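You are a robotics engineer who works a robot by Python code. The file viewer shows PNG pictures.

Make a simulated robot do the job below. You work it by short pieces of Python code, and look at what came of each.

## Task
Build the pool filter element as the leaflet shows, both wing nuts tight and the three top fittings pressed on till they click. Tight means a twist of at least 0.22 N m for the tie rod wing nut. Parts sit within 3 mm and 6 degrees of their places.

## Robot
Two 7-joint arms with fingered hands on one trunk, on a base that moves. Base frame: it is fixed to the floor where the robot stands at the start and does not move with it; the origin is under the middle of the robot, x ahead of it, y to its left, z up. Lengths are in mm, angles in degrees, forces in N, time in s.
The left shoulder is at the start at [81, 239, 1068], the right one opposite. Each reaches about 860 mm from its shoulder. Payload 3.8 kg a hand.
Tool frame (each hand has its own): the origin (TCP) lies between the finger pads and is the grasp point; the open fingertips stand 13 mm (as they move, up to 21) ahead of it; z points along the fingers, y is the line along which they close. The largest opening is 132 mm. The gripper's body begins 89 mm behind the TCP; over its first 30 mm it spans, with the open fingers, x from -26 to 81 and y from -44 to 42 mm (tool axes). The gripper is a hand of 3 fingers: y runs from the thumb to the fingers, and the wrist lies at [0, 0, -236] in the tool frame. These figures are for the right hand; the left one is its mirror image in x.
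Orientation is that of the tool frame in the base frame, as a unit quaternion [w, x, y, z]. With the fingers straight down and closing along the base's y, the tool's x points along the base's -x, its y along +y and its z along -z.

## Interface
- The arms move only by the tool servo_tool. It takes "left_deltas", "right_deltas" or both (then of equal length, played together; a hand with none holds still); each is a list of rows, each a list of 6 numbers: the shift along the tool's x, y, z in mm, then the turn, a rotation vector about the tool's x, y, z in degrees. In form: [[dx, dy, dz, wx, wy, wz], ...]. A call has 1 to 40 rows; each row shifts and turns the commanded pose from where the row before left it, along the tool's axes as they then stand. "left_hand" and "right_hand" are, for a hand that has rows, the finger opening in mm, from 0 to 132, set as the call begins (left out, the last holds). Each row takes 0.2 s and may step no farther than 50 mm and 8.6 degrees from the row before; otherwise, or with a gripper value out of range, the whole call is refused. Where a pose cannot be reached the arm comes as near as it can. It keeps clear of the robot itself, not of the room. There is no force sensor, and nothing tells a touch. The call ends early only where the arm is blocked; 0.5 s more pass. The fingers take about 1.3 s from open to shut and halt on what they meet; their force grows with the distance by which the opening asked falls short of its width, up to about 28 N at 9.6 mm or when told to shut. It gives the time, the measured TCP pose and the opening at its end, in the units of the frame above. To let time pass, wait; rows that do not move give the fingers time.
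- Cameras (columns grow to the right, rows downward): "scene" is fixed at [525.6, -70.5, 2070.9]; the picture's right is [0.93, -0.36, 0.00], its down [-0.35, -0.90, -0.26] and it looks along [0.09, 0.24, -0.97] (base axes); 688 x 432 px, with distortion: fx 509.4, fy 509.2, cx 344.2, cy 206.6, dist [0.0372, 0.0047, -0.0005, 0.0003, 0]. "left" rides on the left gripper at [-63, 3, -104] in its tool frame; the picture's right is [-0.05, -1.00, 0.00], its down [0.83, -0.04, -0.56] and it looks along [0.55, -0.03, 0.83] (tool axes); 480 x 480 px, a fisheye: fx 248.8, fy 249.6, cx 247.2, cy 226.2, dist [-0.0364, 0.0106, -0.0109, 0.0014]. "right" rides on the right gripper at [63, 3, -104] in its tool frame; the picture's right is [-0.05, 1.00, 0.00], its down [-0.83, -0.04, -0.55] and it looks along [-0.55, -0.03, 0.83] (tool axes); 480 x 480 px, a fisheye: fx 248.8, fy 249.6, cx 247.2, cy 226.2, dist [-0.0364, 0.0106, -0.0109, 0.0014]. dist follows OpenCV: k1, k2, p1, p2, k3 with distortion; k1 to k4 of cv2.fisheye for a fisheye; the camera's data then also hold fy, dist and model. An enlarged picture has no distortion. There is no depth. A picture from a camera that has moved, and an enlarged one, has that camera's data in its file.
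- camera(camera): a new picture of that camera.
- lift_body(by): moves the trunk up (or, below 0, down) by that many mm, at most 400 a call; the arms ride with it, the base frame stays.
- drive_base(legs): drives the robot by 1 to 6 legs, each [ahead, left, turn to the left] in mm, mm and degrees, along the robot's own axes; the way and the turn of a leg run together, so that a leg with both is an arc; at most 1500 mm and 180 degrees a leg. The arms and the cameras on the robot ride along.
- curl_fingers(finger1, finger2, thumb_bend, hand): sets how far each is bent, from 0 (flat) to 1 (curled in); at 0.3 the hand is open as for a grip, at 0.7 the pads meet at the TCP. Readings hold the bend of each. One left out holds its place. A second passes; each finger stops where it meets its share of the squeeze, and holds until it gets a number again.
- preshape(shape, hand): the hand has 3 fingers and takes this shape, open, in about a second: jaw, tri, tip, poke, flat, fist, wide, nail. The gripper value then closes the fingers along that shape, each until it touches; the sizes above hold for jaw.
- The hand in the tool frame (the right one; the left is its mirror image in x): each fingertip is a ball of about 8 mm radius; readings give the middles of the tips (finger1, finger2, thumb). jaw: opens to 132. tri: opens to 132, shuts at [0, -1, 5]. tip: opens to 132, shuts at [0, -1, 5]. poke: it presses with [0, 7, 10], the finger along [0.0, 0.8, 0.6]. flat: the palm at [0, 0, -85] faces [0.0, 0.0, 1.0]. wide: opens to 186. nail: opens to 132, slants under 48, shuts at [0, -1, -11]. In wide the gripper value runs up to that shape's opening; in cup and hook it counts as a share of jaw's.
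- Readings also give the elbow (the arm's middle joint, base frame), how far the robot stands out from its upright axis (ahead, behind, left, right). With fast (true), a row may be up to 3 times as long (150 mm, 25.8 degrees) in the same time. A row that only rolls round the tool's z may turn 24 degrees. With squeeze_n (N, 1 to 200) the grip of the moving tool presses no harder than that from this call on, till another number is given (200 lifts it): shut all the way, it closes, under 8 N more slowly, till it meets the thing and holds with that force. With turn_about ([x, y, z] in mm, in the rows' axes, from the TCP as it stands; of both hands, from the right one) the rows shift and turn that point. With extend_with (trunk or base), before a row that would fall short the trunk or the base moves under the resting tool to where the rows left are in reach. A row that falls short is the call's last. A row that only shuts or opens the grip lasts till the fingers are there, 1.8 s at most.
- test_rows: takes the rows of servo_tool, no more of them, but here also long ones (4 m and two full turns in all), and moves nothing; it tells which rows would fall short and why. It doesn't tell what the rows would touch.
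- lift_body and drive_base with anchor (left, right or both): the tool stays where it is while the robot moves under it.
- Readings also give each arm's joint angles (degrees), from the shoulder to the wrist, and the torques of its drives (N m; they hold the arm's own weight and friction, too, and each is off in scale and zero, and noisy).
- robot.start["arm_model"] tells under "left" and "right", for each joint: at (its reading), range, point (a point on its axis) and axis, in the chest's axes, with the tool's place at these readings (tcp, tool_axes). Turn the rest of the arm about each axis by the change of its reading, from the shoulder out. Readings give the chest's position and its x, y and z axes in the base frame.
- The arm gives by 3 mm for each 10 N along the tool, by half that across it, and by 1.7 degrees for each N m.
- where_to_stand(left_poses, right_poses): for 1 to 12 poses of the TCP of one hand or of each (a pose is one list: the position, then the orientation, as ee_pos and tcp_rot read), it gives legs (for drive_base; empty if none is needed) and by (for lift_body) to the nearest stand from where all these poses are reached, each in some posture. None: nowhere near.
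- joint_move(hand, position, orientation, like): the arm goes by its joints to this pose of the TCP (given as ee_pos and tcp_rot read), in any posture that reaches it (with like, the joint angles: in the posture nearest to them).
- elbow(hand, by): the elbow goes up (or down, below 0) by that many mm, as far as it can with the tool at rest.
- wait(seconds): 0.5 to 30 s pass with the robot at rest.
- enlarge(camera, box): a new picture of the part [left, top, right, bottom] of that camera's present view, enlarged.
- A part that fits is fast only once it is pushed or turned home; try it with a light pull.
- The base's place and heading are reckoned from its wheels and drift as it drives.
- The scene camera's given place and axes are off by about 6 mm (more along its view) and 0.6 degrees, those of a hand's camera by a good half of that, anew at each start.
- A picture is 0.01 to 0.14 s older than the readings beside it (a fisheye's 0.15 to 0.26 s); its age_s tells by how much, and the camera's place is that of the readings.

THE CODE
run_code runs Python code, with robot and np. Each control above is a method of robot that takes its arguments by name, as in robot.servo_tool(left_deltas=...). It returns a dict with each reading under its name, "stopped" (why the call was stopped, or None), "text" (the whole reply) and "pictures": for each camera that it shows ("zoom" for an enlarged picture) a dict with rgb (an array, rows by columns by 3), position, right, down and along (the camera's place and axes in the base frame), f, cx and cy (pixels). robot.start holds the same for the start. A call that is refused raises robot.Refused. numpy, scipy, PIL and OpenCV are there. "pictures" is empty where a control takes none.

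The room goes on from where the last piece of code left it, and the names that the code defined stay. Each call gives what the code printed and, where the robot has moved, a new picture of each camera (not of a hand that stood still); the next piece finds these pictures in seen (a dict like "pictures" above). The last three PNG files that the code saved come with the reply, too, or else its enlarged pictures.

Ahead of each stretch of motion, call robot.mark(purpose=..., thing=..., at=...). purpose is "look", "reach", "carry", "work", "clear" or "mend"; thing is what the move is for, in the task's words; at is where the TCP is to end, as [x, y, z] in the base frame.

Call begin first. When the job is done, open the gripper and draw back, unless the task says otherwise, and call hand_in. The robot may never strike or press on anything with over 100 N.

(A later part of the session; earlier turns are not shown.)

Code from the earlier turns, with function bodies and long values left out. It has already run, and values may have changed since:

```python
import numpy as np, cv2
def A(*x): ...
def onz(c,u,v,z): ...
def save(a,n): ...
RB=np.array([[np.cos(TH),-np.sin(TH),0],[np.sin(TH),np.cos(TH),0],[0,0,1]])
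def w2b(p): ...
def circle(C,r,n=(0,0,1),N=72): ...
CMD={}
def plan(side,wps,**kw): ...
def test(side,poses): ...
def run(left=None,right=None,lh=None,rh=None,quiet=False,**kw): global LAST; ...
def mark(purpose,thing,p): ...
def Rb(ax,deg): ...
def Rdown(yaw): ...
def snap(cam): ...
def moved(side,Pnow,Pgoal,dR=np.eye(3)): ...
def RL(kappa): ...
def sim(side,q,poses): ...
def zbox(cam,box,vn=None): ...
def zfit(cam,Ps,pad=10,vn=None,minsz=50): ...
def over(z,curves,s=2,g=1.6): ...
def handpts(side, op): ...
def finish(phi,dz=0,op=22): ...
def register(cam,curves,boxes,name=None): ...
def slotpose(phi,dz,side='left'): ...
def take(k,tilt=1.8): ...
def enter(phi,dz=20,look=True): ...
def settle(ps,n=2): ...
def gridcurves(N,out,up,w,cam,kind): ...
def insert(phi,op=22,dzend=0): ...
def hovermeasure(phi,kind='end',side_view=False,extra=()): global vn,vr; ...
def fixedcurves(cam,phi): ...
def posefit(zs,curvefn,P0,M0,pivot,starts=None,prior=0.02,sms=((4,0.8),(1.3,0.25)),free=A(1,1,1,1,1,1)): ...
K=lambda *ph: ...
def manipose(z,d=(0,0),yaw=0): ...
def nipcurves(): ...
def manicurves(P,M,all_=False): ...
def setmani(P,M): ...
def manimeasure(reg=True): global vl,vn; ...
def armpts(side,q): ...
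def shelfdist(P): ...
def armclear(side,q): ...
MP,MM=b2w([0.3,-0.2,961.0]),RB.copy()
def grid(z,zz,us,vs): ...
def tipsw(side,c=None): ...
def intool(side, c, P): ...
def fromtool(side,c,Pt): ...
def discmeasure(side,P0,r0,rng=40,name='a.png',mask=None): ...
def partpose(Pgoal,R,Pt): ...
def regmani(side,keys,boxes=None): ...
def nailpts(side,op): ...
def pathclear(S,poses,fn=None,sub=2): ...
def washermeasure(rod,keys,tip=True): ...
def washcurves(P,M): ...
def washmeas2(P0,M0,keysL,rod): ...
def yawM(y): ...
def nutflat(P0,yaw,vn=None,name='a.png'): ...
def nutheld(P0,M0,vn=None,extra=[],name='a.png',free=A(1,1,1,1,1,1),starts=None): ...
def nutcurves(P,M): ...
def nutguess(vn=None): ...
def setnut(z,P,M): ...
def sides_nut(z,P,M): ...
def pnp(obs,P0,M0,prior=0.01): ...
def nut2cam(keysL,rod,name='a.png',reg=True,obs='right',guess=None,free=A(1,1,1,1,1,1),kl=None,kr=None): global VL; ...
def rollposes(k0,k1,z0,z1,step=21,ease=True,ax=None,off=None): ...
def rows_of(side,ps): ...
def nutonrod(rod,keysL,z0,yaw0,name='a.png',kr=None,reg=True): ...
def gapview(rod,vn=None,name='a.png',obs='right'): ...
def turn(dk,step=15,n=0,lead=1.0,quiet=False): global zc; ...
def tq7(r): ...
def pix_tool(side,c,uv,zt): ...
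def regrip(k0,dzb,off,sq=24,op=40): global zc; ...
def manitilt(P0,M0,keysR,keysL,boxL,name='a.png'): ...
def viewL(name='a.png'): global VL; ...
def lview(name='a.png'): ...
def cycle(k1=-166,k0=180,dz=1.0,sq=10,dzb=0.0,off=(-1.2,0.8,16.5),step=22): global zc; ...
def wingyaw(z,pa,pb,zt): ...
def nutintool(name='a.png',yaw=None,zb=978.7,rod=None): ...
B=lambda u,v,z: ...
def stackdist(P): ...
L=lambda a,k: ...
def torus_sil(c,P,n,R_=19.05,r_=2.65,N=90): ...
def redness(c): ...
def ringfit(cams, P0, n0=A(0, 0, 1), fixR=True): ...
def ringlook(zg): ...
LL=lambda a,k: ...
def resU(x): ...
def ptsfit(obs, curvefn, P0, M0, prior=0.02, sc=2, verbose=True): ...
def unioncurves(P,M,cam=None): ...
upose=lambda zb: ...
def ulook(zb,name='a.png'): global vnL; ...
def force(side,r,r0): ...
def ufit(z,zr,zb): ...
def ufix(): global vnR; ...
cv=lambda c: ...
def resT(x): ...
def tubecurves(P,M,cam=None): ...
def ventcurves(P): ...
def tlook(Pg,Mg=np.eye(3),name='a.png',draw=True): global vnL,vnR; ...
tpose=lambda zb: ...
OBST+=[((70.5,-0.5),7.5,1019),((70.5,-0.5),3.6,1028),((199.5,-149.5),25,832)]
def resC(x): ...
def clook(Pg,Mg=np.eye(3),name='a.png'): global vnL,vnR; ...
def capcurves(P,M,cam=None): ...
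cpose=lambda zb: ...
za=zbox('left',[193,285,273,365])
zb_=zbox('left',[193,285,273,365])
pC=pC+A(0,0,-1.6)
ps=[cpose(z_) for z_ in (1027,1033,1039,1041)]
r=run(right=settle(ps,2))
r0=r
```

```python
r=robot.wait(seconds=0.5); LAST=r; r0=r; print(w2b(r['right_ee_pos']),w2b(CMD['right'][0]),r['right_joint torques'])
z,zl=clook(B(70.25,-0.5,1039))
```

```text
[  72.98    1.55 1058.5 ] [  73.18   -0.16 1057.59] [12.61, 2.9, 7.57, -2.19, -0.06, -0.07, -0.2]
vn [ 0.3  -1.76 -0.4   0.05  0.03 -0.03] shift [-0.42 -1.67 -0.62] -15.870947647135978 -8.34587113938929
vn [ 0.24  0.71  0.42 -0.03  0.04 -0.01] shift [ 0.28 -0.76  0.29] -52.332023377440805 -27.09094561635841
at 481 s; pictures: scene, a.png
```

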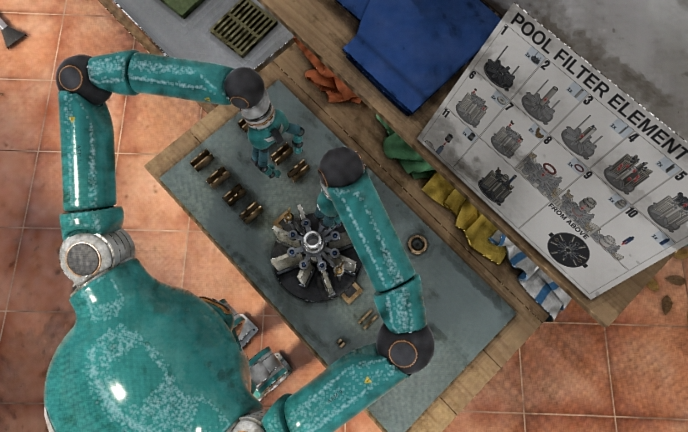

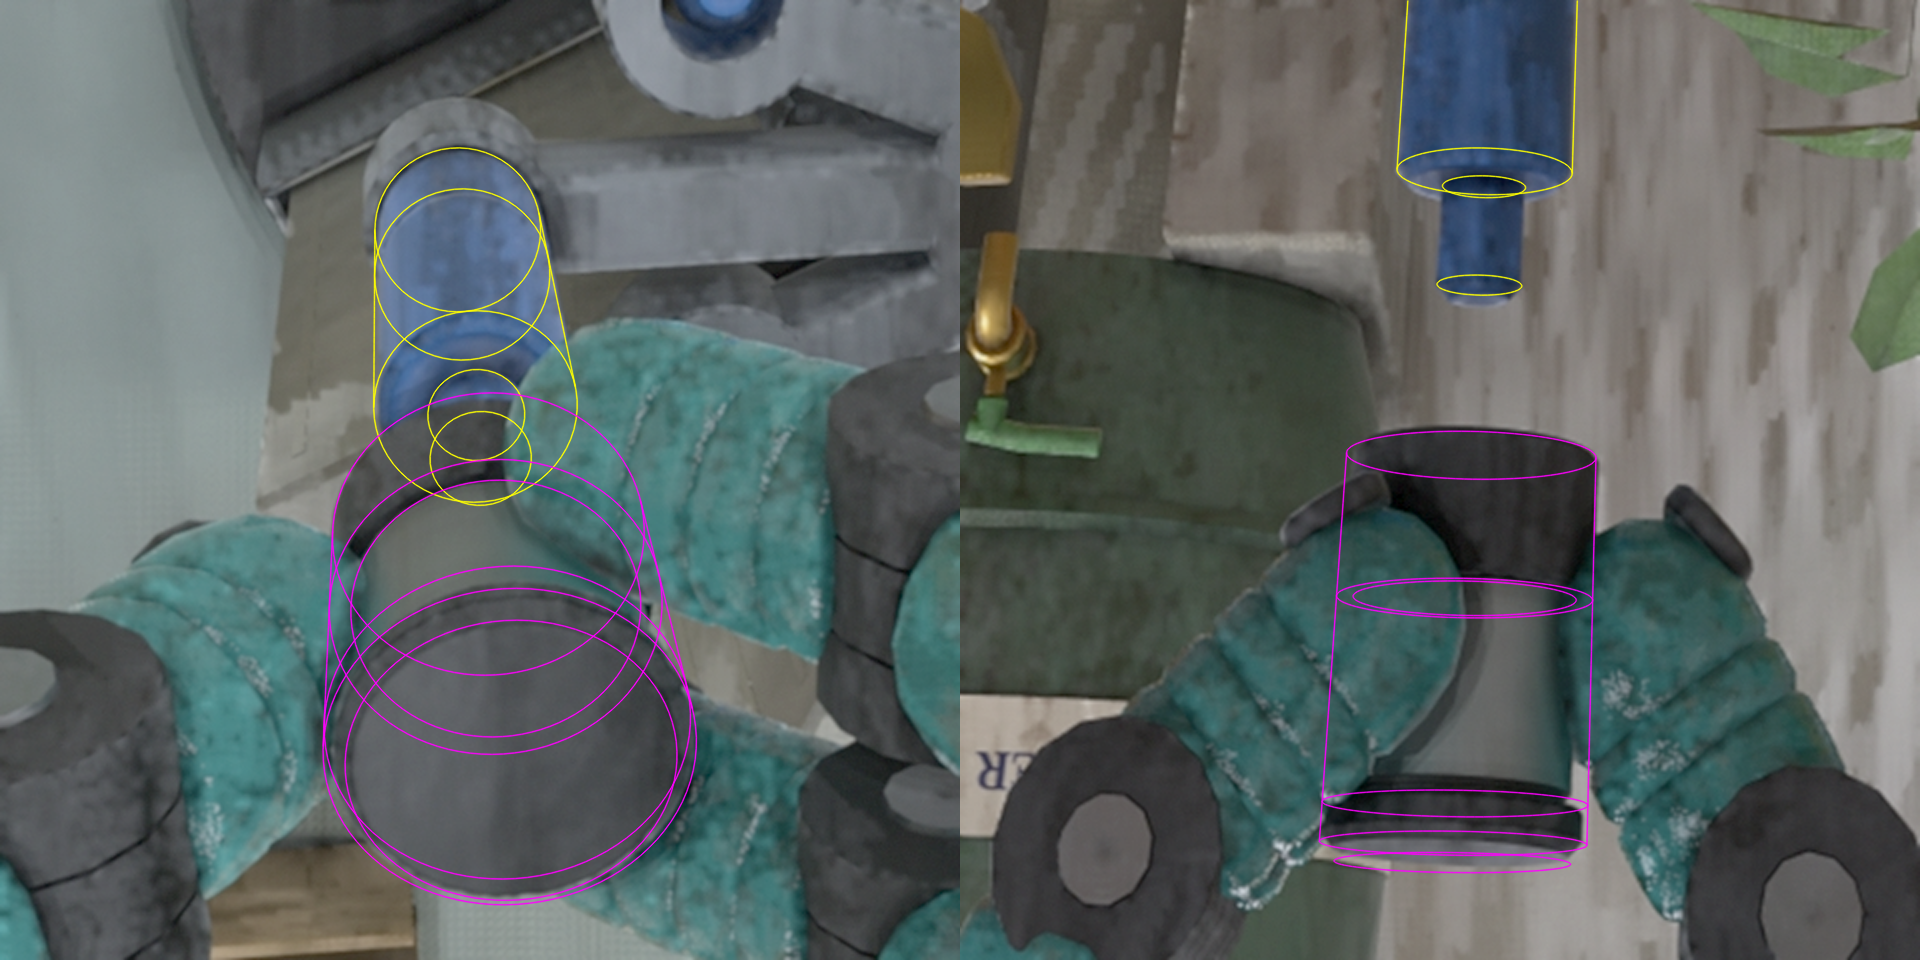

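```python
pC=pC+A(0,0,1.6)
ps=[cpose(z_) for z_ in (1036,1032,1029,1026.5,1023.5,1020.5,1017.5,1014,1010.5,1008,1007)]
mark('work','strainer cap',ps[-1][0])
r=run(right=settle(ps,3)); print(force('right',r,r0))
snap('left'); za=zbox('left',[193,285,273,365])
ps=[cpose(z_) for z_ in (1009.5,1012.5,1015,1016.8)]
r=run(right=settle(ps,2)); print(force('right',r,r0))
snap('left'); zb_=zbox('left',[193,285,273,365])
save(np.hstack([over(za,[],2,1.7),over(zb_,[],2,1.7)]),'a.png')
```

```text
t 484.2 rows 14
right at [  73.22    1.34 1035.6 ] err [ 0.04  1.5  10.41] rot [ 0.5  -0.19  0.08] grip 8.5
   q [132.0, 44.3, -70.9, 85.9, 111.6, -102.5, -105.6] tq [6.09, 0.17, 1.12, 0.03, -0.16, -0.1, -0.19] tips [[11.2, 11.2, 4.3], [-11.9, 10.0, 4.4], [-0.7, -11.2, 2.9]]
[ -1.46  -0.81 -17.44]
t 485.5 rows 6
right at [  73.53    0.79 1038.1 ] err [0.36 0.94 3.11] rot [0.31 0.1  0.08] grip 8.3
   q [132.2, 44.0, -70.9, 85.5, 111.8, -103.0, -105.5] tq [11.67, 1.8, 6.43, -1.15, -0.01, -0.2, -0.23] tips [[11.2, 11.2, 4.3], [-11.9, 10.0, 4.4], [-0.7, -11.2, 2.9]]
[-2.02  0.18 -3.18]
at 486 s; pictures: scene, right, a.png
```

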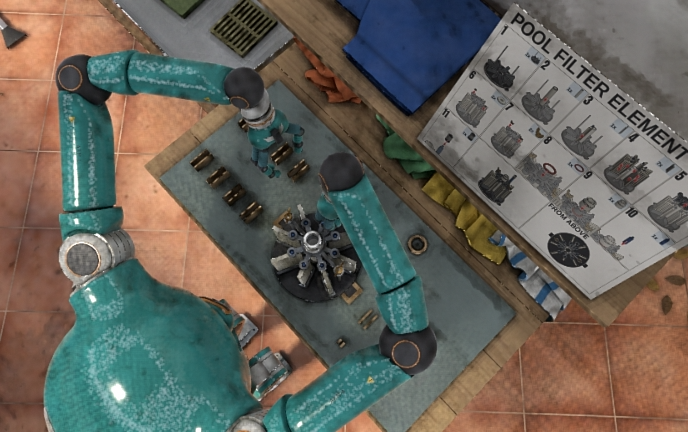

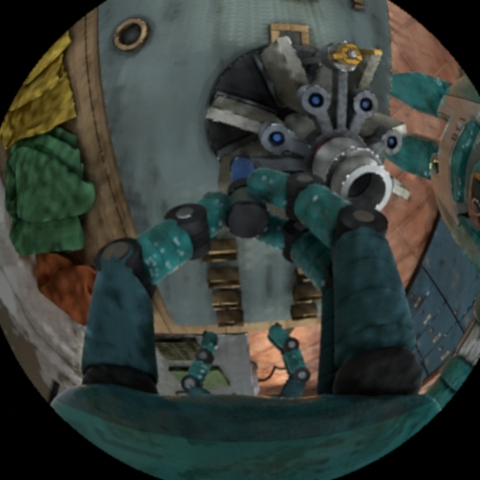

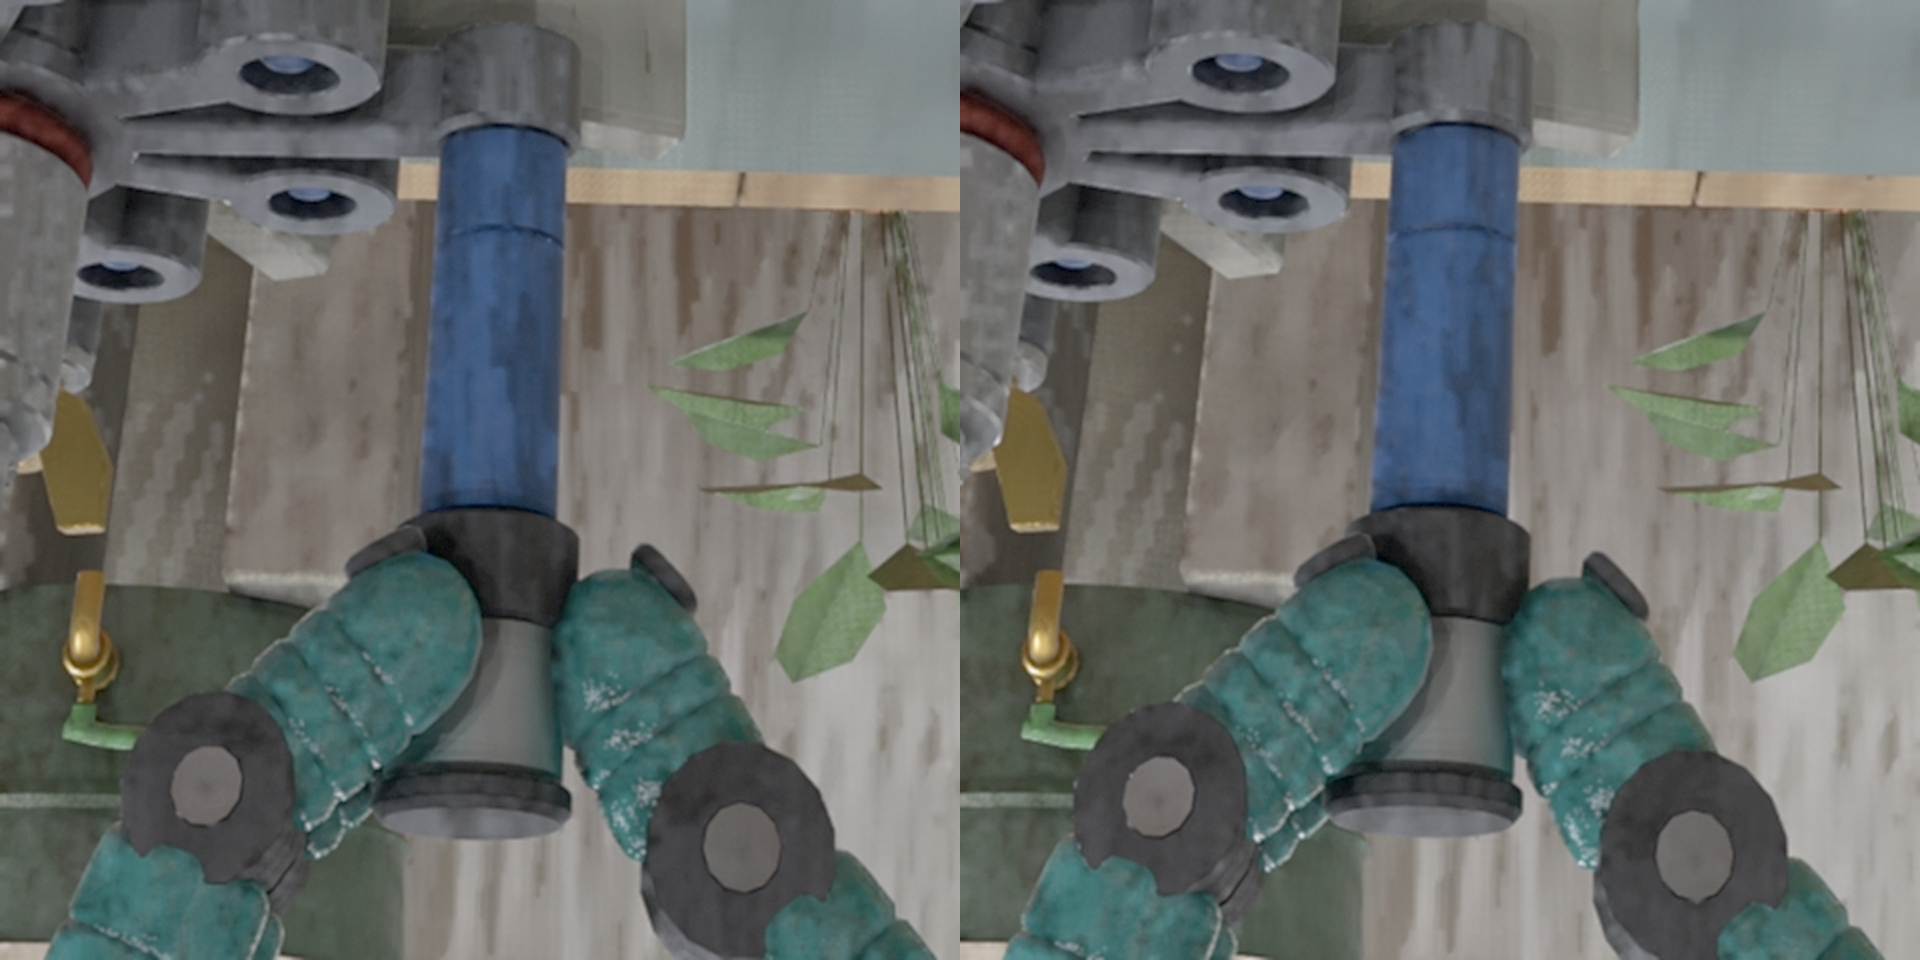

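```python
import cv2
def shiftof(a,b,box):
    x0,y0,x1,y1=[v//2 for v in box]; g=lambda c:cv2.GaussianBlur(cv2.cvtColor(c['rgb'],cv2.COLOR_RGB2GRAY).astype(np.float32),(0,0),1.0)
    ga,gb=g(a),g(b); m=24
    R_=cv2.matchTemplate(gb[max(y0-m,0):y1+m,x0-8:x1+8],ga[y0:y1,x0:x1],cv2.TM_CCOEFF_NORMED); j,i=np.unravel_index(R_.argmax(),R_.shape)
    dy=0.5*(R_[j-1,i]-R_[j+1,i])/(R_[j-1,i]-2*R_[j,i]+R_[j+1,i]) if 0<j<R_.shape[0]-1 else 0
    return round(float((j+dy-min(m,y0))*2/11),2)
def rise(c): 
    b=shiftof(zb_,c,(230,50,400,240)); return {'cap':round(shiftof(zb_,c,(420,760,540,850))-b,2),'thumb':round(shiftof(zb_,c,(690,800,790,910))-b,2)}
mark('work','strainer cap',cpose(1021.5)[0])
pics=[]
r=run(right=settle([cpose(1018)],3),rh=0,squeeze_n=2.5); snap('left'); c=zbox('left',[193,285,273,365]); print(rise(c),force('right',r,r0))
for z_ in (1019.5,1020.6):
    r=run(right=settle([cpose(z_)],2)); snap('left'); c=zbox('left',[193,285,273,365]); pics.append(c); d=rise(c); print(z_,d,force('right',r,r0))
    if d['cap']>0.5: break
save(np.hstack([over(zb_,[],2,1.7),over(pics[-1],[],2,1.7)]),'a.png')
```

```text
t 486.5 rows 4
right at [  73.56    1.64 1037.5 ] err [0.38 1.79 1.31] rot [0.31 0.1  0.08] grip 7.4
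   q [132.3, 44.0, -70.8, 85.4, 111.9, -103.1, -105.5] tq [12.26, 2.49, 7.63, -1.75, -0.04, -0.17, -0.25] tips [[12.5, 11.2, 6.1], [-12.0, 9.3, 5.2], [0.1, -14.0, 3.7]]
{'cap': 0.01, 'thumb': 0.07} [-1.05  0.18 -0.71]
t 487.3 rows 3
right at [  73.05    1.2  1039.  ] err [-0.12  1.35  1.31] rot [0.15 0.13 0.09] grip 7.7
   q [132.3, 44.0, -70.8, 85.4, 111.9, -103.2, -105.5] tq [12.85, 2.64, 7.94, -1.8, -0.1, -0.11, -0.21] tips [[12.5, 11.2, 6.1], [-11.8, 10.9, 4.4], [0.1, -14.0, 3.7]]
1019.5 {'cap': 0.05, 'thumb': 0.56} [-0.95  0.32  0.49]
t 487.9 rows 3
right at [  73.05    1.2  1039.2 ] err [-0.12  1.35  0.41] rot [0.15 0.13 0.09] grip 8.1
   q [132.3, 44.0, -70.8, 85.3, 111.9, -103.3, -105.5] tq [13.44, 2.66, 8.82, -1.9, 0.0, -0.15, -0.24] tips [[12.5, 11.2, 6.1], [-11.8, 10.9, 4.4], [0.1, -14.0, 3.7]]
1020.6 {'cap': 0.06, 'thumb': 1.08} [-1.36  0.73  2.23]
at 488 s; pictures: scene, a.png
```

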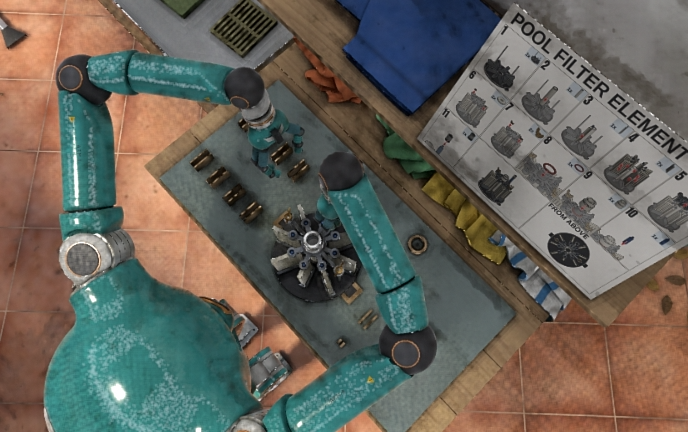

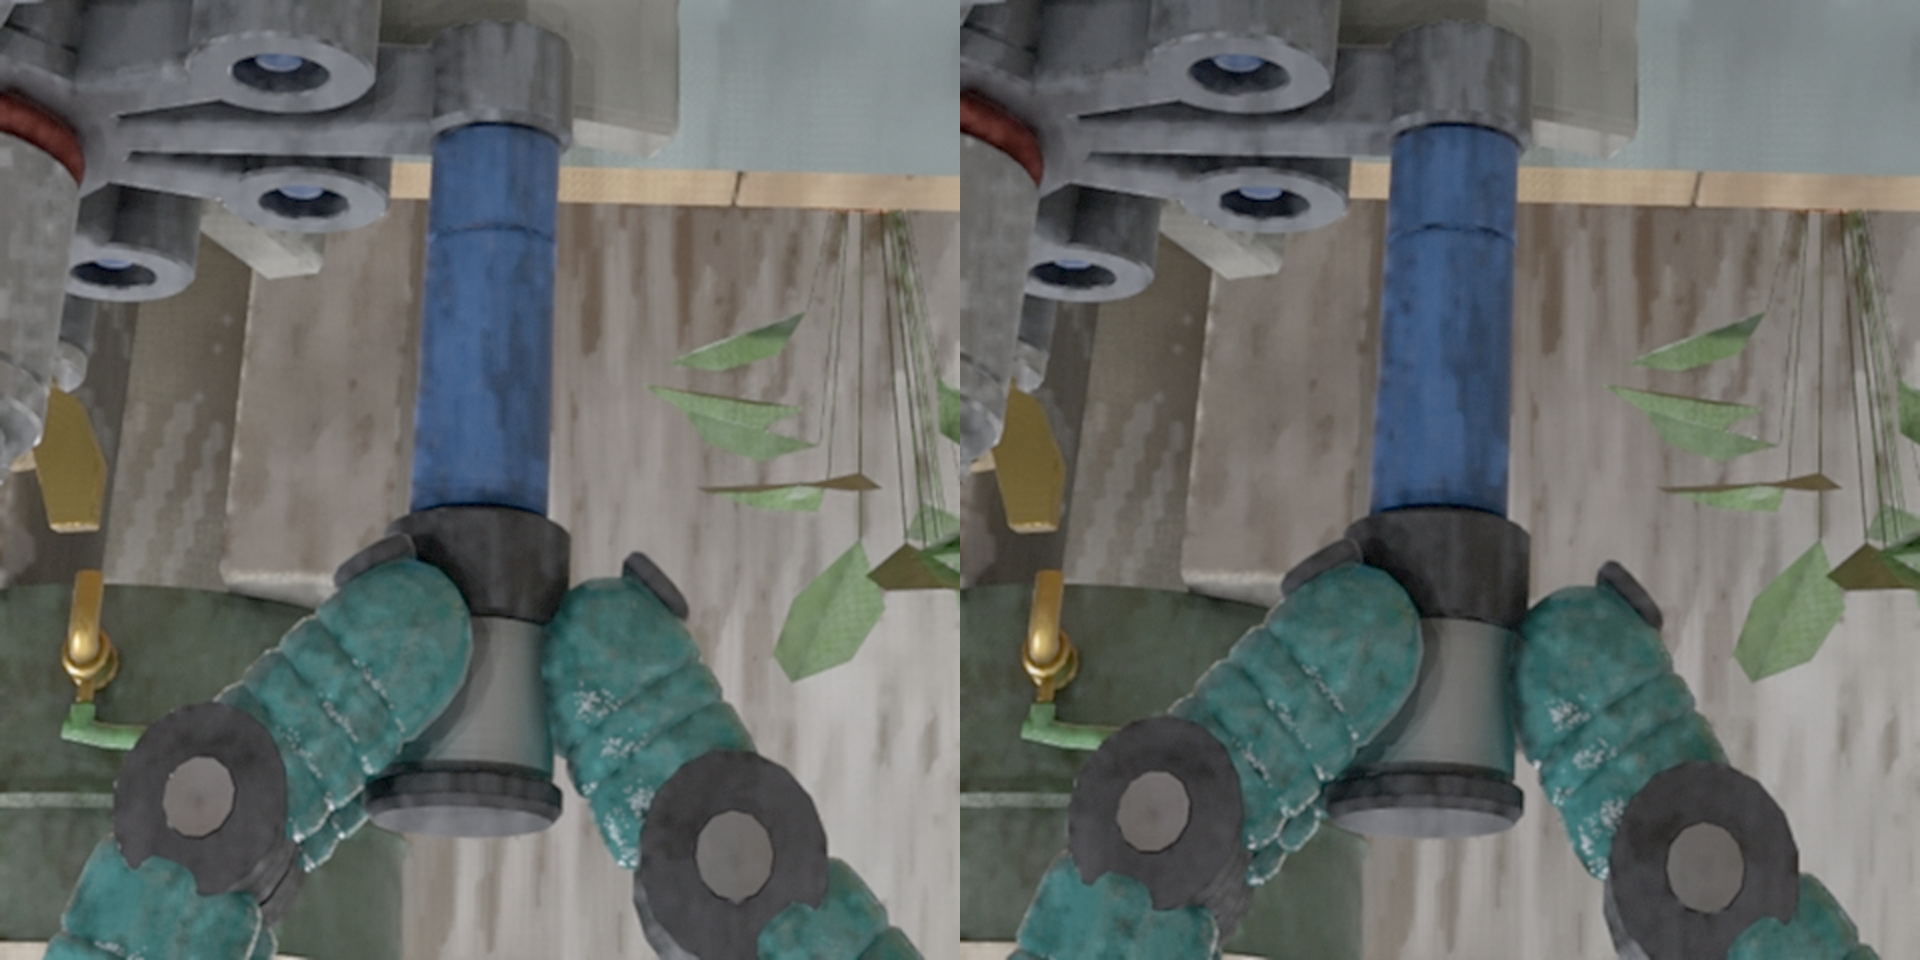

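```python
mark('work','strainer cap',cpose(1022.6)[0])
r=run(right=[cpose(1020.6)]*2+settle([cpose(1021.2),cpose(1021.9),cpose(1022.6)],2),rh=0,squeeze_n=1.2); snap('left'); c=zbox('left',[193,285,273,365]); print(rise(c),force('right',r,r0))
snap('right'); z=zbox('right',[190,135,300,245])
save(np.hstack([over(z,[],2,1.7),over(c,[],2,1.7)]),'a.png')
```

```text
t 489.4 rows 7
right at [  72.78    1.31 1039.7 ] err [-0.4   1.47 -1.09] rot [0.15 0.13 0.09] grip 9.3
   q [132.5, 43.9, -70.7, 85.1, 112.0, -103.5, -105.6] tq [13.7, 2.64, 8.52, -2.04, -0.04, -0.06, -0.19] tips [[11.9, 13.2, 5.7], [-11.8, 10.9, 4.4], [0.1, -14.0, 3.7]]
{'cap': 0.08, 'thumb': 3.44} [-0.9   0.9   2.26]
at 489 s; pictures: scene, a.png
```

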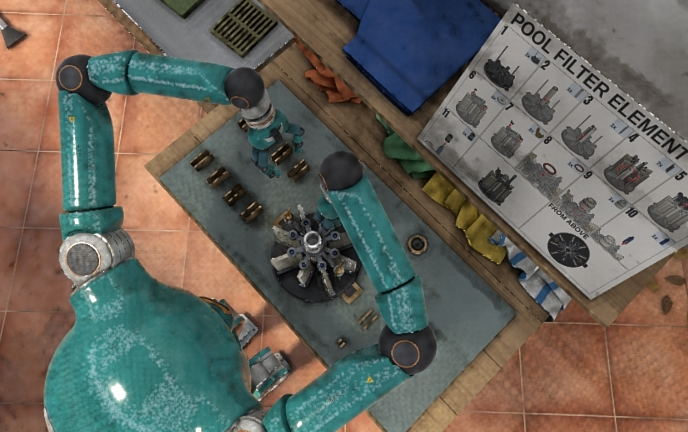

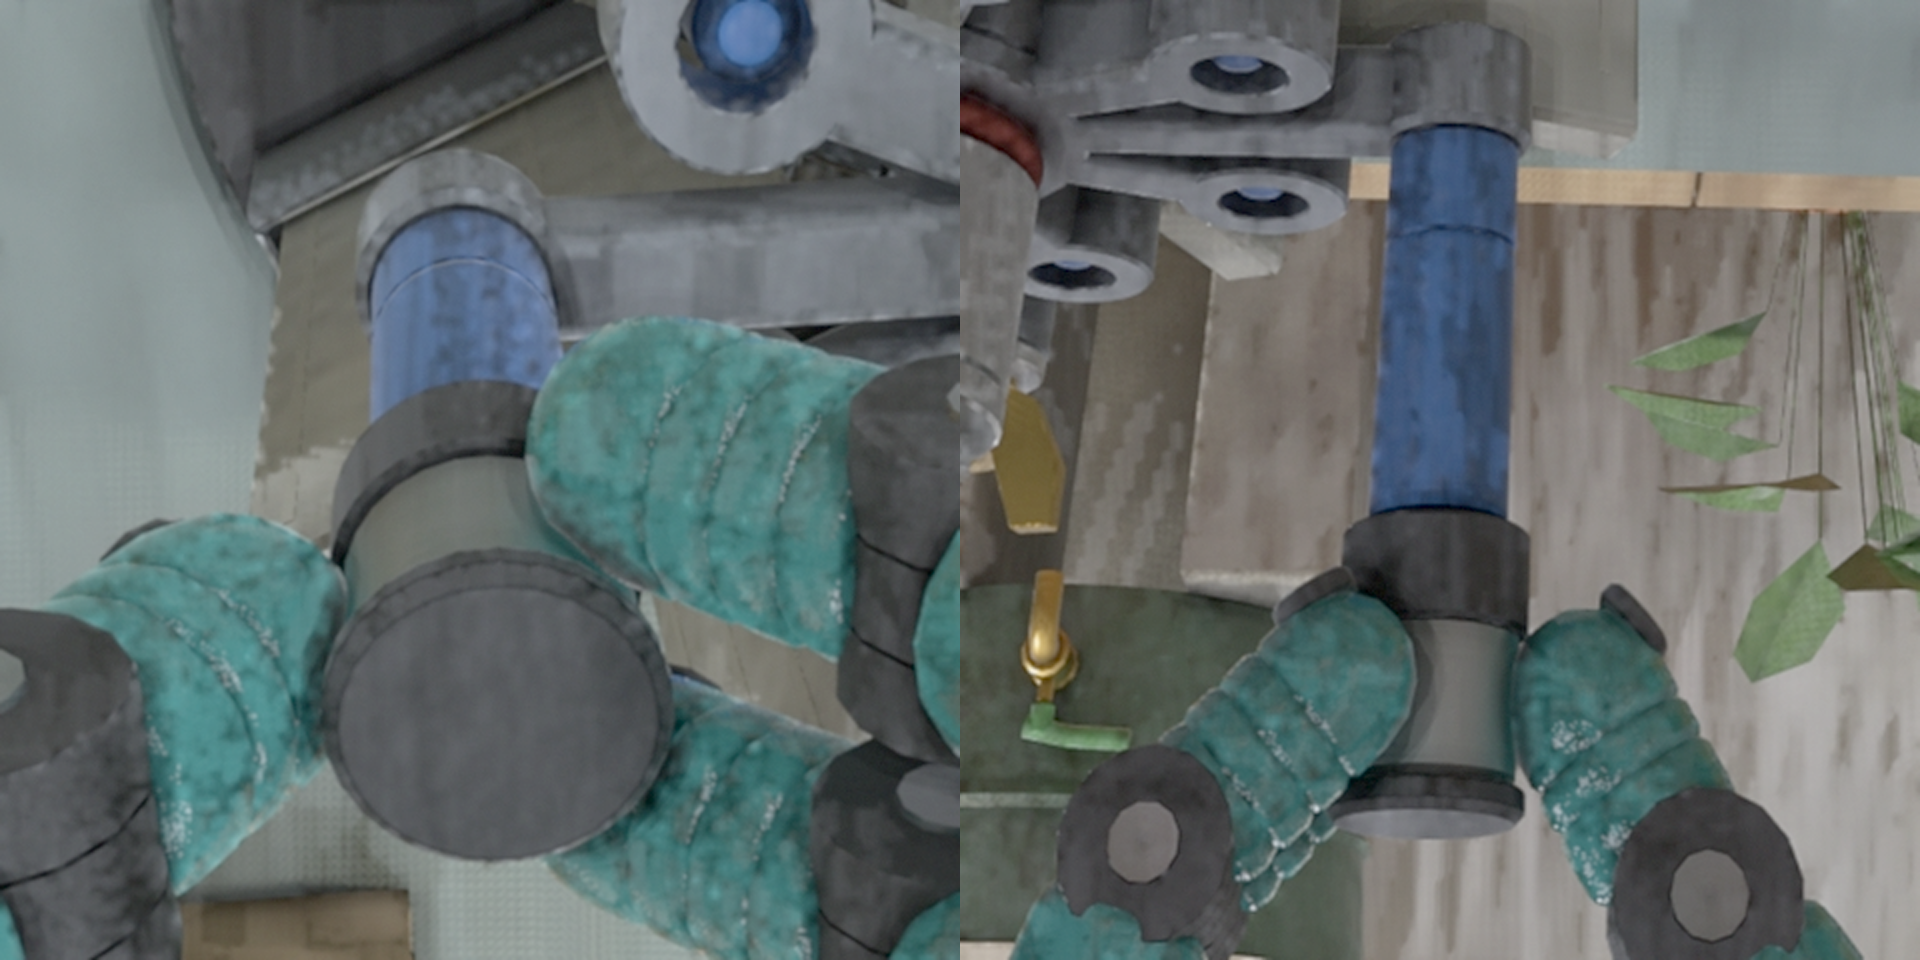

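```python
OBST+=[((70.25,-0.5),10.2,1046)]
p,R=CMD['right']
ps=[(p,R),(p,R),(p+A(0,0,8),R)]
sv=CMD['right']; CMD['right']=ps[-1]
ps+=plan('right',[(p+A(0,0,46),R),(B(45,-120,1080),Rb([1,0,0],6)@Rdown(-90)),(B(0,-245,1020),Rb([1,0,0],15)@Rdown(-90))],vmax=36); CMD['right']=sv
qs,em=sim('right',A(r['right_joint angles']),ps); print(len(ps),round(em,2),qs[-1].round(),pathclear(handpts('right',56),ps)); test('right',ps)
mark('clear','strainer cap',ps[-1][0])
r=run(right=settle(ps,2),rh=56,squeeze_n=200)
vnR,_=regmani('right',K(-22.5,-67.5,-112.5,-157.5)); vnL,_=regmani('left',K(22.5,-22.5,67.5))
bb=[circle(B(0,0,960),100),circle(B(70,0,1048),12),circle(B(0,0,1025),20)]
zr=zfit('right',bb,pad=3,vn=vnR); zl=zfit('left',bb,pad=3,vn=vnL)
fl=lambda c: over(c,[],2,1.5)[::-1,::-1]
save(np.hstack([fl(zr),fl(zl)]),'a.png')
snap('scene'); zs=zfit('scene',[circle(B(0,0,812),125),circle(B(0,0,1000),110)],pad=4); save(over(zs,[],2,1.3),'b.png')
```

```text
13 0.02 [ 112.   99.  -59.  118.  124.  -91. -129.] [(17, 119), (17, 119), (17, 119), (23, 113), (38, 116), (53, 124), (68, 133), (66, 143), (66, 155), (80, 169), (103, 183), (122, 193), (132, 198)]
right 13 every row is in reach | right fingertips at the last pose, as now bent (base frame): [[627.0, -92.0, 1011.0], [620.0, -70.0, 1019.0], [648.0, -71.0, 1017.0]]
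t 493.7 rows 15
right at [  -1.7  -243.16 1020.6 ] err [-1.7   1.84  0.6 ] rot [0.33 0.06 0.04] grip 55.6
   q [116.9, 99.7, -64.8, 118.0, 124.1, -90.0, -129.9] tq [7.35, 1.29, 7.15, -1.7, 0.23, -0.06, -0.18] tips [[11.1, 36.6, 4.8], [-11.4, 36.3, 4.6], [-0.2, -37.1, 3.2]]
vn [-0.75 -0.42  0.29  0.06 -0.03 -0.08] shift [ 0.74 -0.1  -0.52] -55.44965730610975 -30.86202579746293
vn [-0.87  0.06  0.08 -0.   -0.03  0.03] shift [-0.86 -0.14  0.01] -58.25682165653058 -41.15657221666405
at 494 s; pictures: scene, right, a.png, b.png
```

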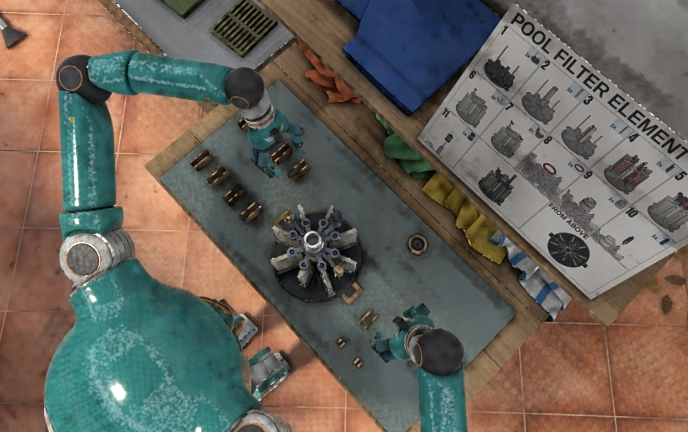

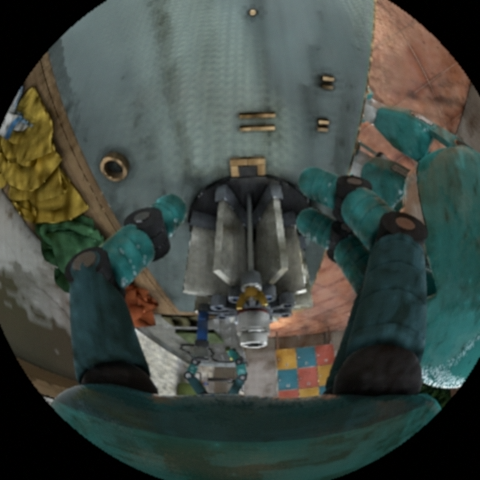

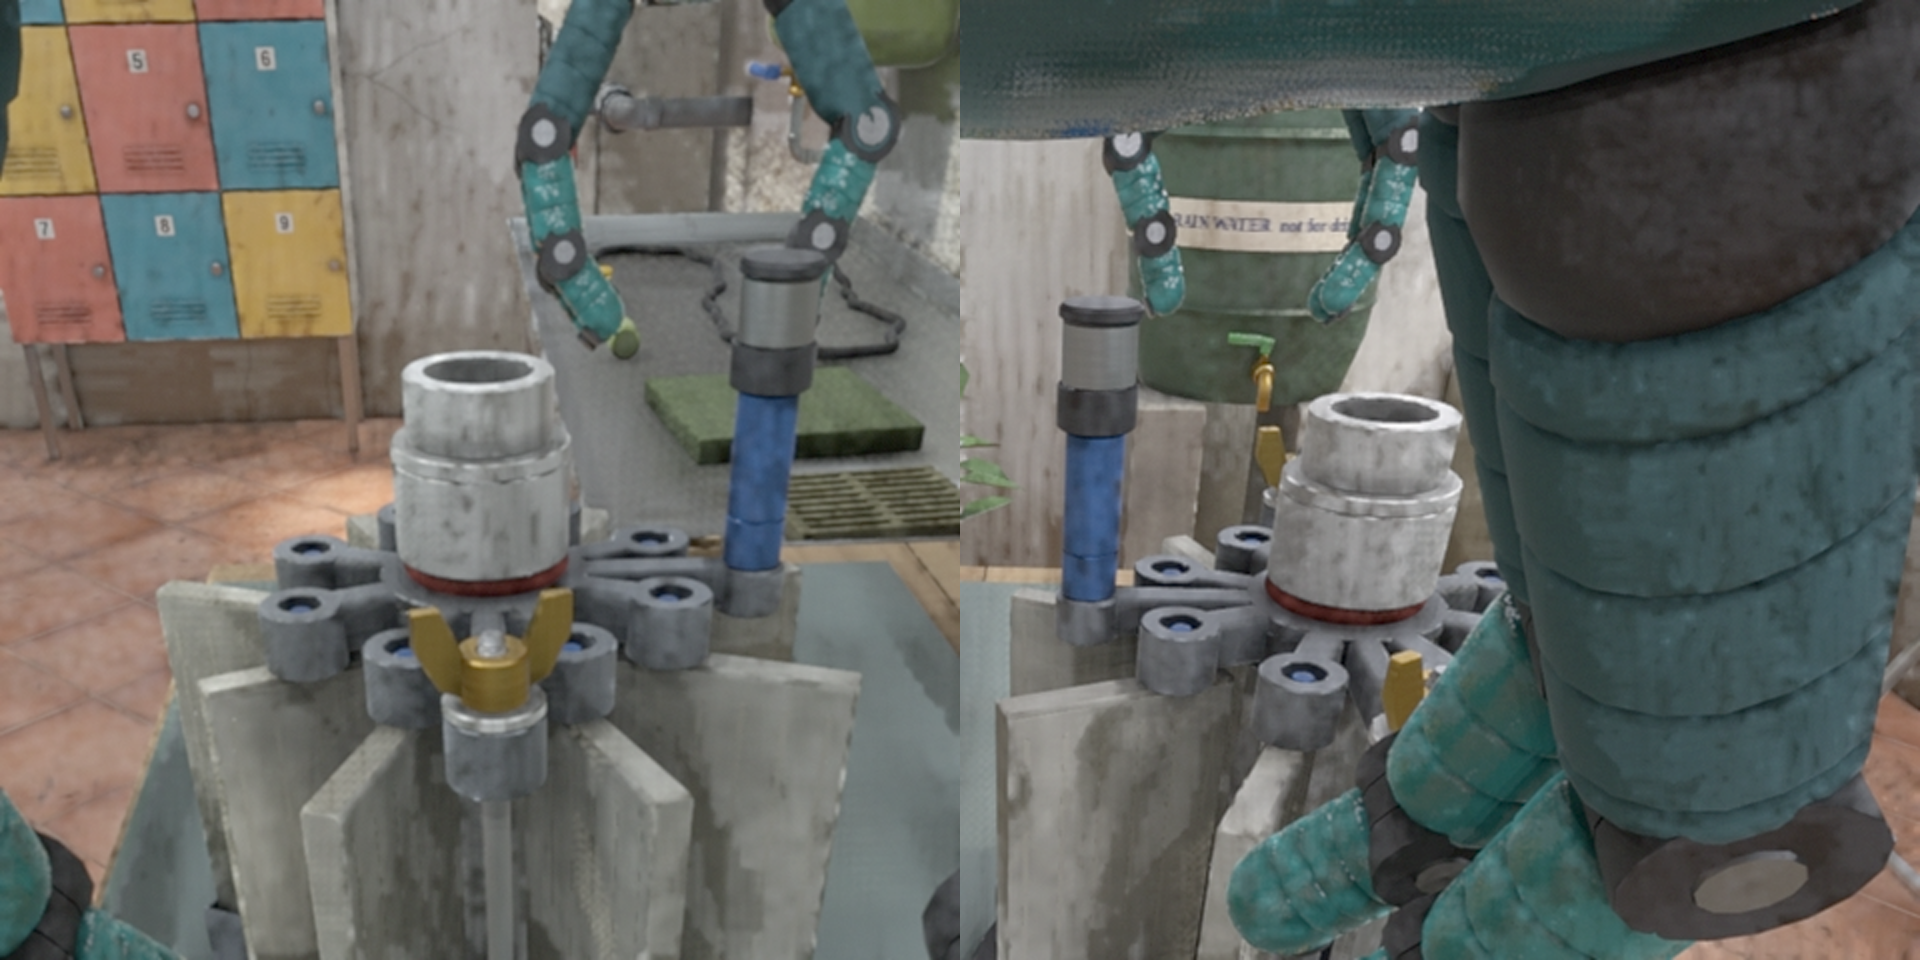

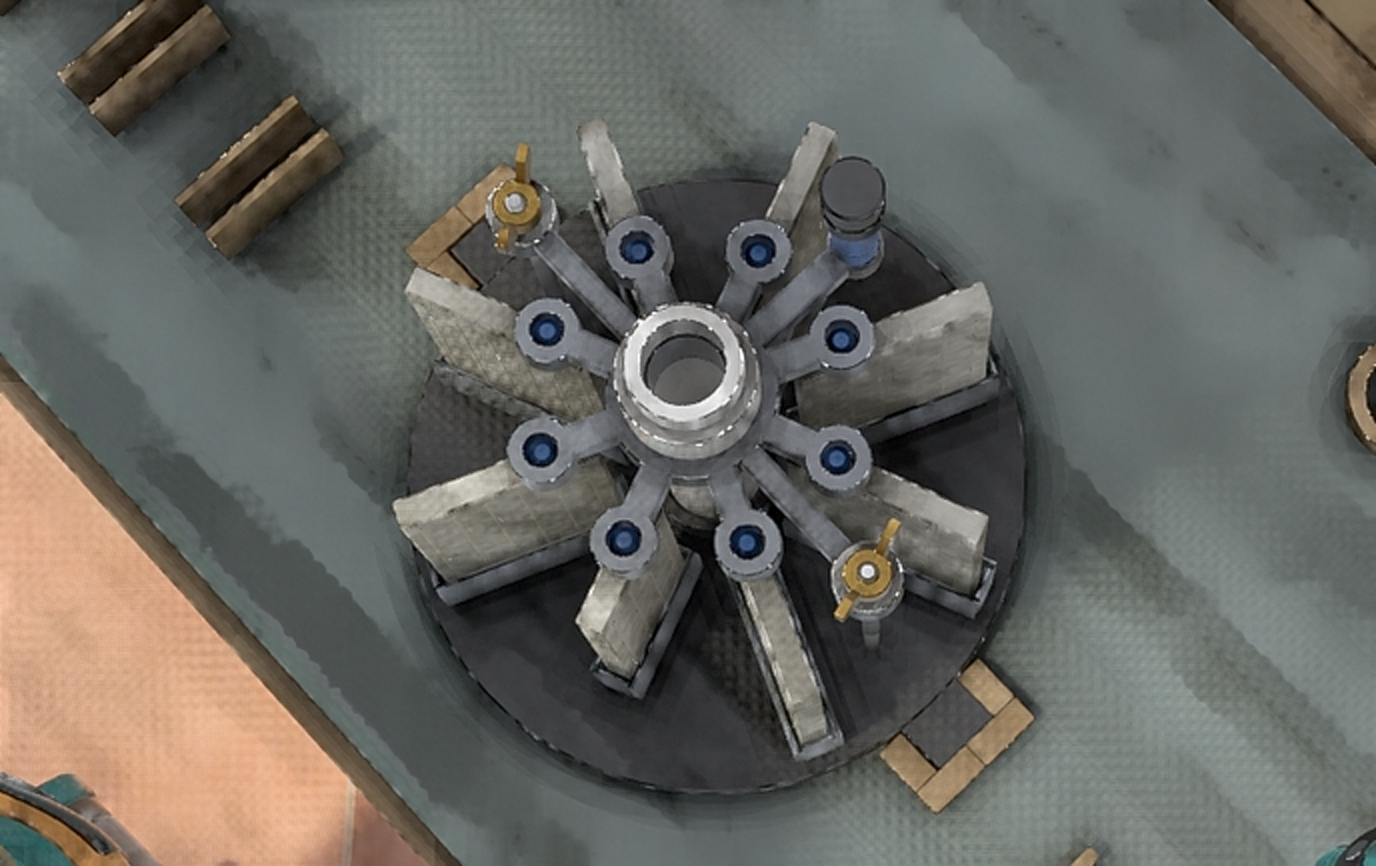

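```python
for nm,a,b in (('left',(524,152),(503,240)),('right',(893,527),(843,612))):
    Pa,Pb_=[w2b(onz(zs,u/2,v/2,1000.3)) for u,v in (a,b)]; d=Pa-Pb_
    print(nm,'centre',((Pa+Pb_)/2).round(1),'yaw',round(np.degrees(np.arctan2(d[1],d[0])),1))
bb=[circle(B(0,0,970),62),circle(B(70,0,1048),12),circle(B(0,-80,965),20)]
zr=zfit('right',bb,pad=2,vn=vnR)
cv=[(C,(255,0,255)) for k,C in unioncurves(B(0.3,-0.2,981.9),np.eye(3),zr).items() if k in('to','s0','s1')]+[(C,(255,0,255)) for k,C in capcurves(B(70.25,-0.5,1018.7),np.eye(3),zr).items() if k in('t','s0','s1')]+list(manicurves(MP,MM).values())[:16]
snap('scene'); z1=zbox('scene',[530,215,610,295])
save(np.hstack([over(zr,cv,2,1.5)[::-1,::-1]]),'a.png'); save(over(z1,[],2,1.2),'b.png')
```

```text
left centre [   0.8   78.5 1000.3] yaw 35.0
right centre [   0.6  -81.1 1000.3] yaw 16.1
at 494 s; pictures: a.png, b.png
```

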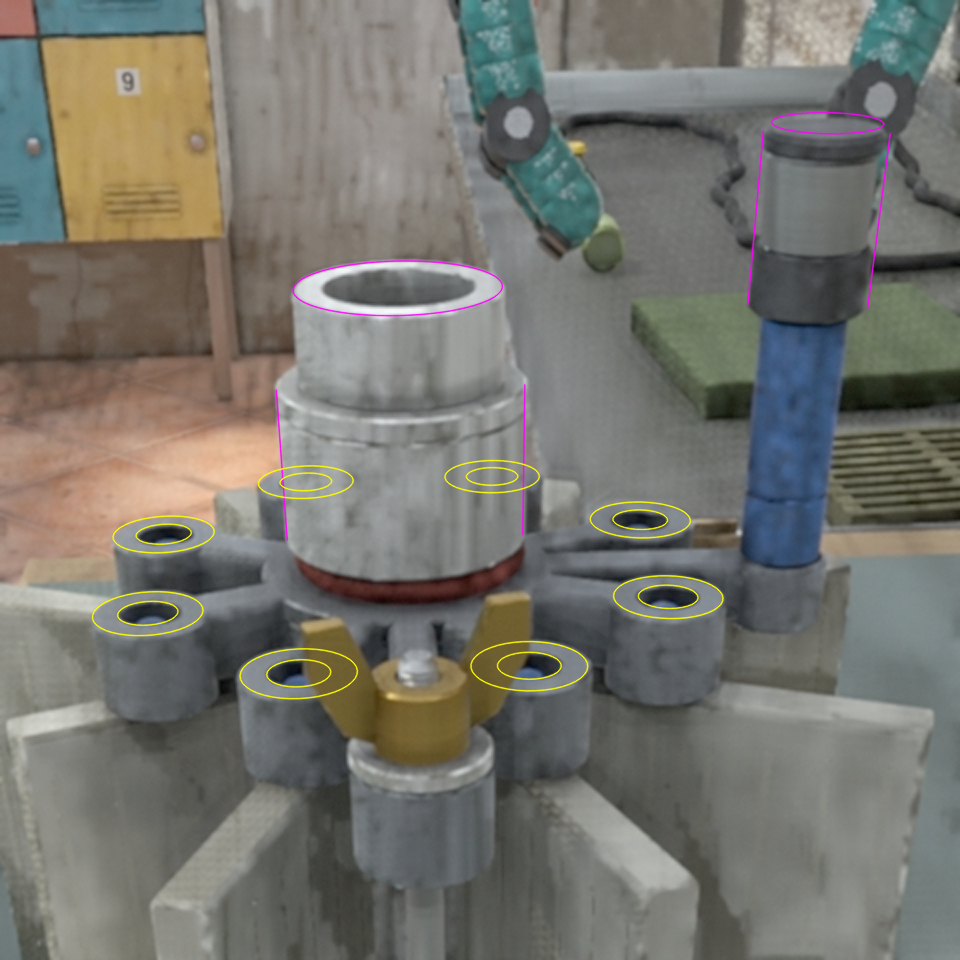

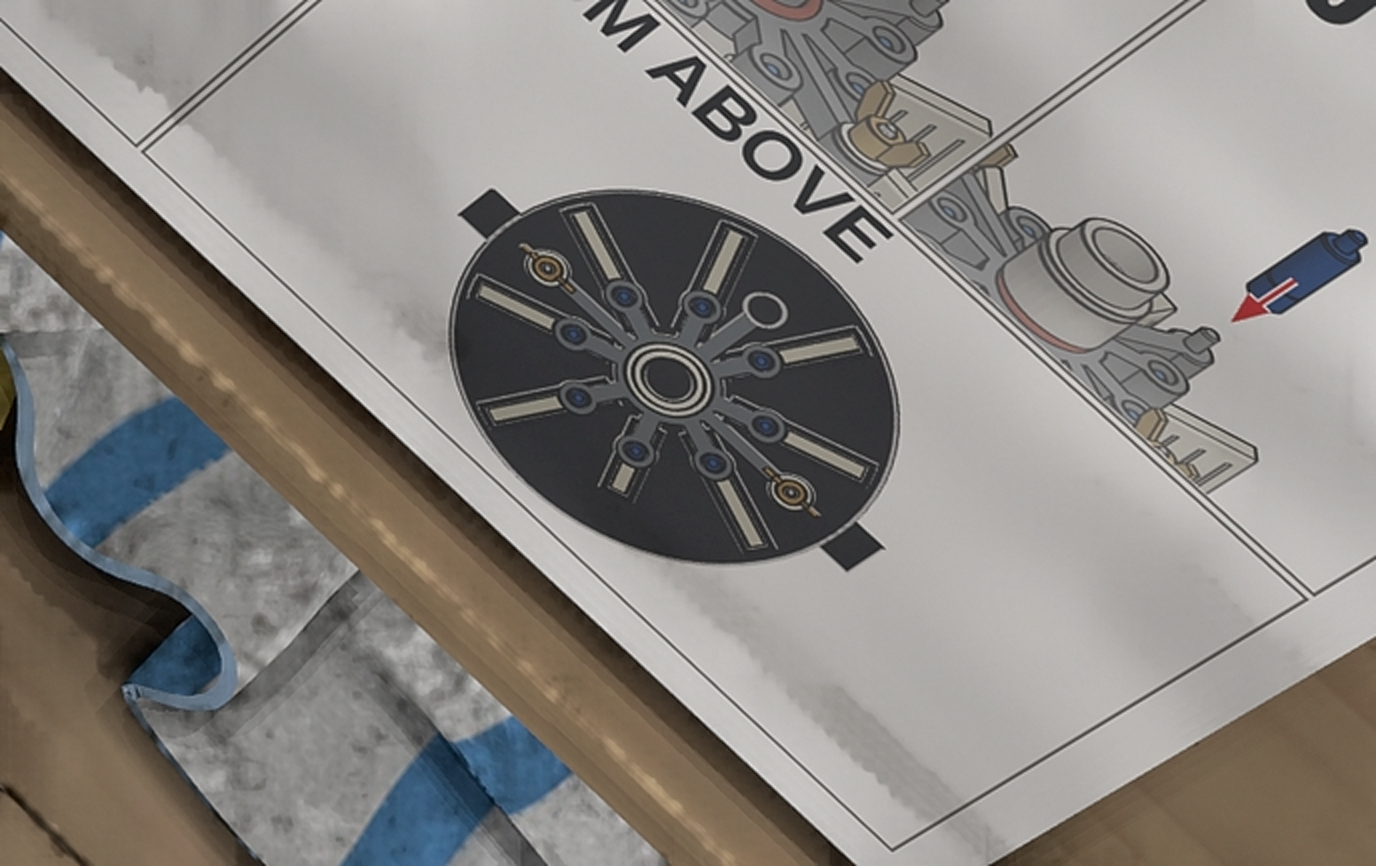

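```python
ps=plan('left',[(B(10,255,1030),Rb([1,0,0],-15)@RL(90))],vmax=30)
qs,em=sim('left',A(r['left_joint angles']),ps); print(len(ps),round(em,2),qs[-1].round(),pathclear(handpts('left',56),ps)); test('left',ps)
mark('clear','pool filter element',ps[-1][0])
r=run(left=settle(ps,2),lh=56)
vnL,_=regmani('left',K(22.5,67.5,112.5,157.5))
zl=zfit('left',[circle(B(0,0,970),62),circle(B(70,0,1048),12),circle(B(0,80,965),20)],pad=2,vn=vnL)
zl2=zfit('left',[circle(B(0,0,812),120),circle(B(0,0,1000),80)],pad=2,vn=vnL)
save(np.hstack([over(c,[],2,1.5)[::-1,::-1] for c in (zl,zl2)]),'a.png')
```

```text
6 0.09 [137.  96. -86. 116. -55.  87.  51.] [(75, 127), (88, 142), (104, 157), (122, 172), (135, 182), (142, 186)]
left 6 every row is in reach | left fingertips at the last pose, as now bent (base frame): [[423.0, 387.0, 1022.0], [431.0, 365.0, 1028.0], [493.0, 402.0, 1026.0]]
t 495.4 rows 8
left at [  12.24  255.24 1029.4 ] err [ 2.24  0.24 -0.6 ] rot [ 0.18 -0.04 -0.38] grip 55.8
   q [135.6, 95.6, -84.6, 115.8, -55.0, 87.1, 50.6] tq [9.21, -1.24, 5.78, -2.72, 0.16, -0.08, 0.03] tips [[-11.9, 37.2, 5.3], [11.5, 35.8, 5.2], [-0.2, -37.2, 3.7]]
vn [0.33 0.36 0.51 0.01 0.01 0.03] shift [ 0.35 -0.61 -0.07] -66.74790806902926 -62.16084523999313
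at 495 s; pictures: scene, left, a.png
```

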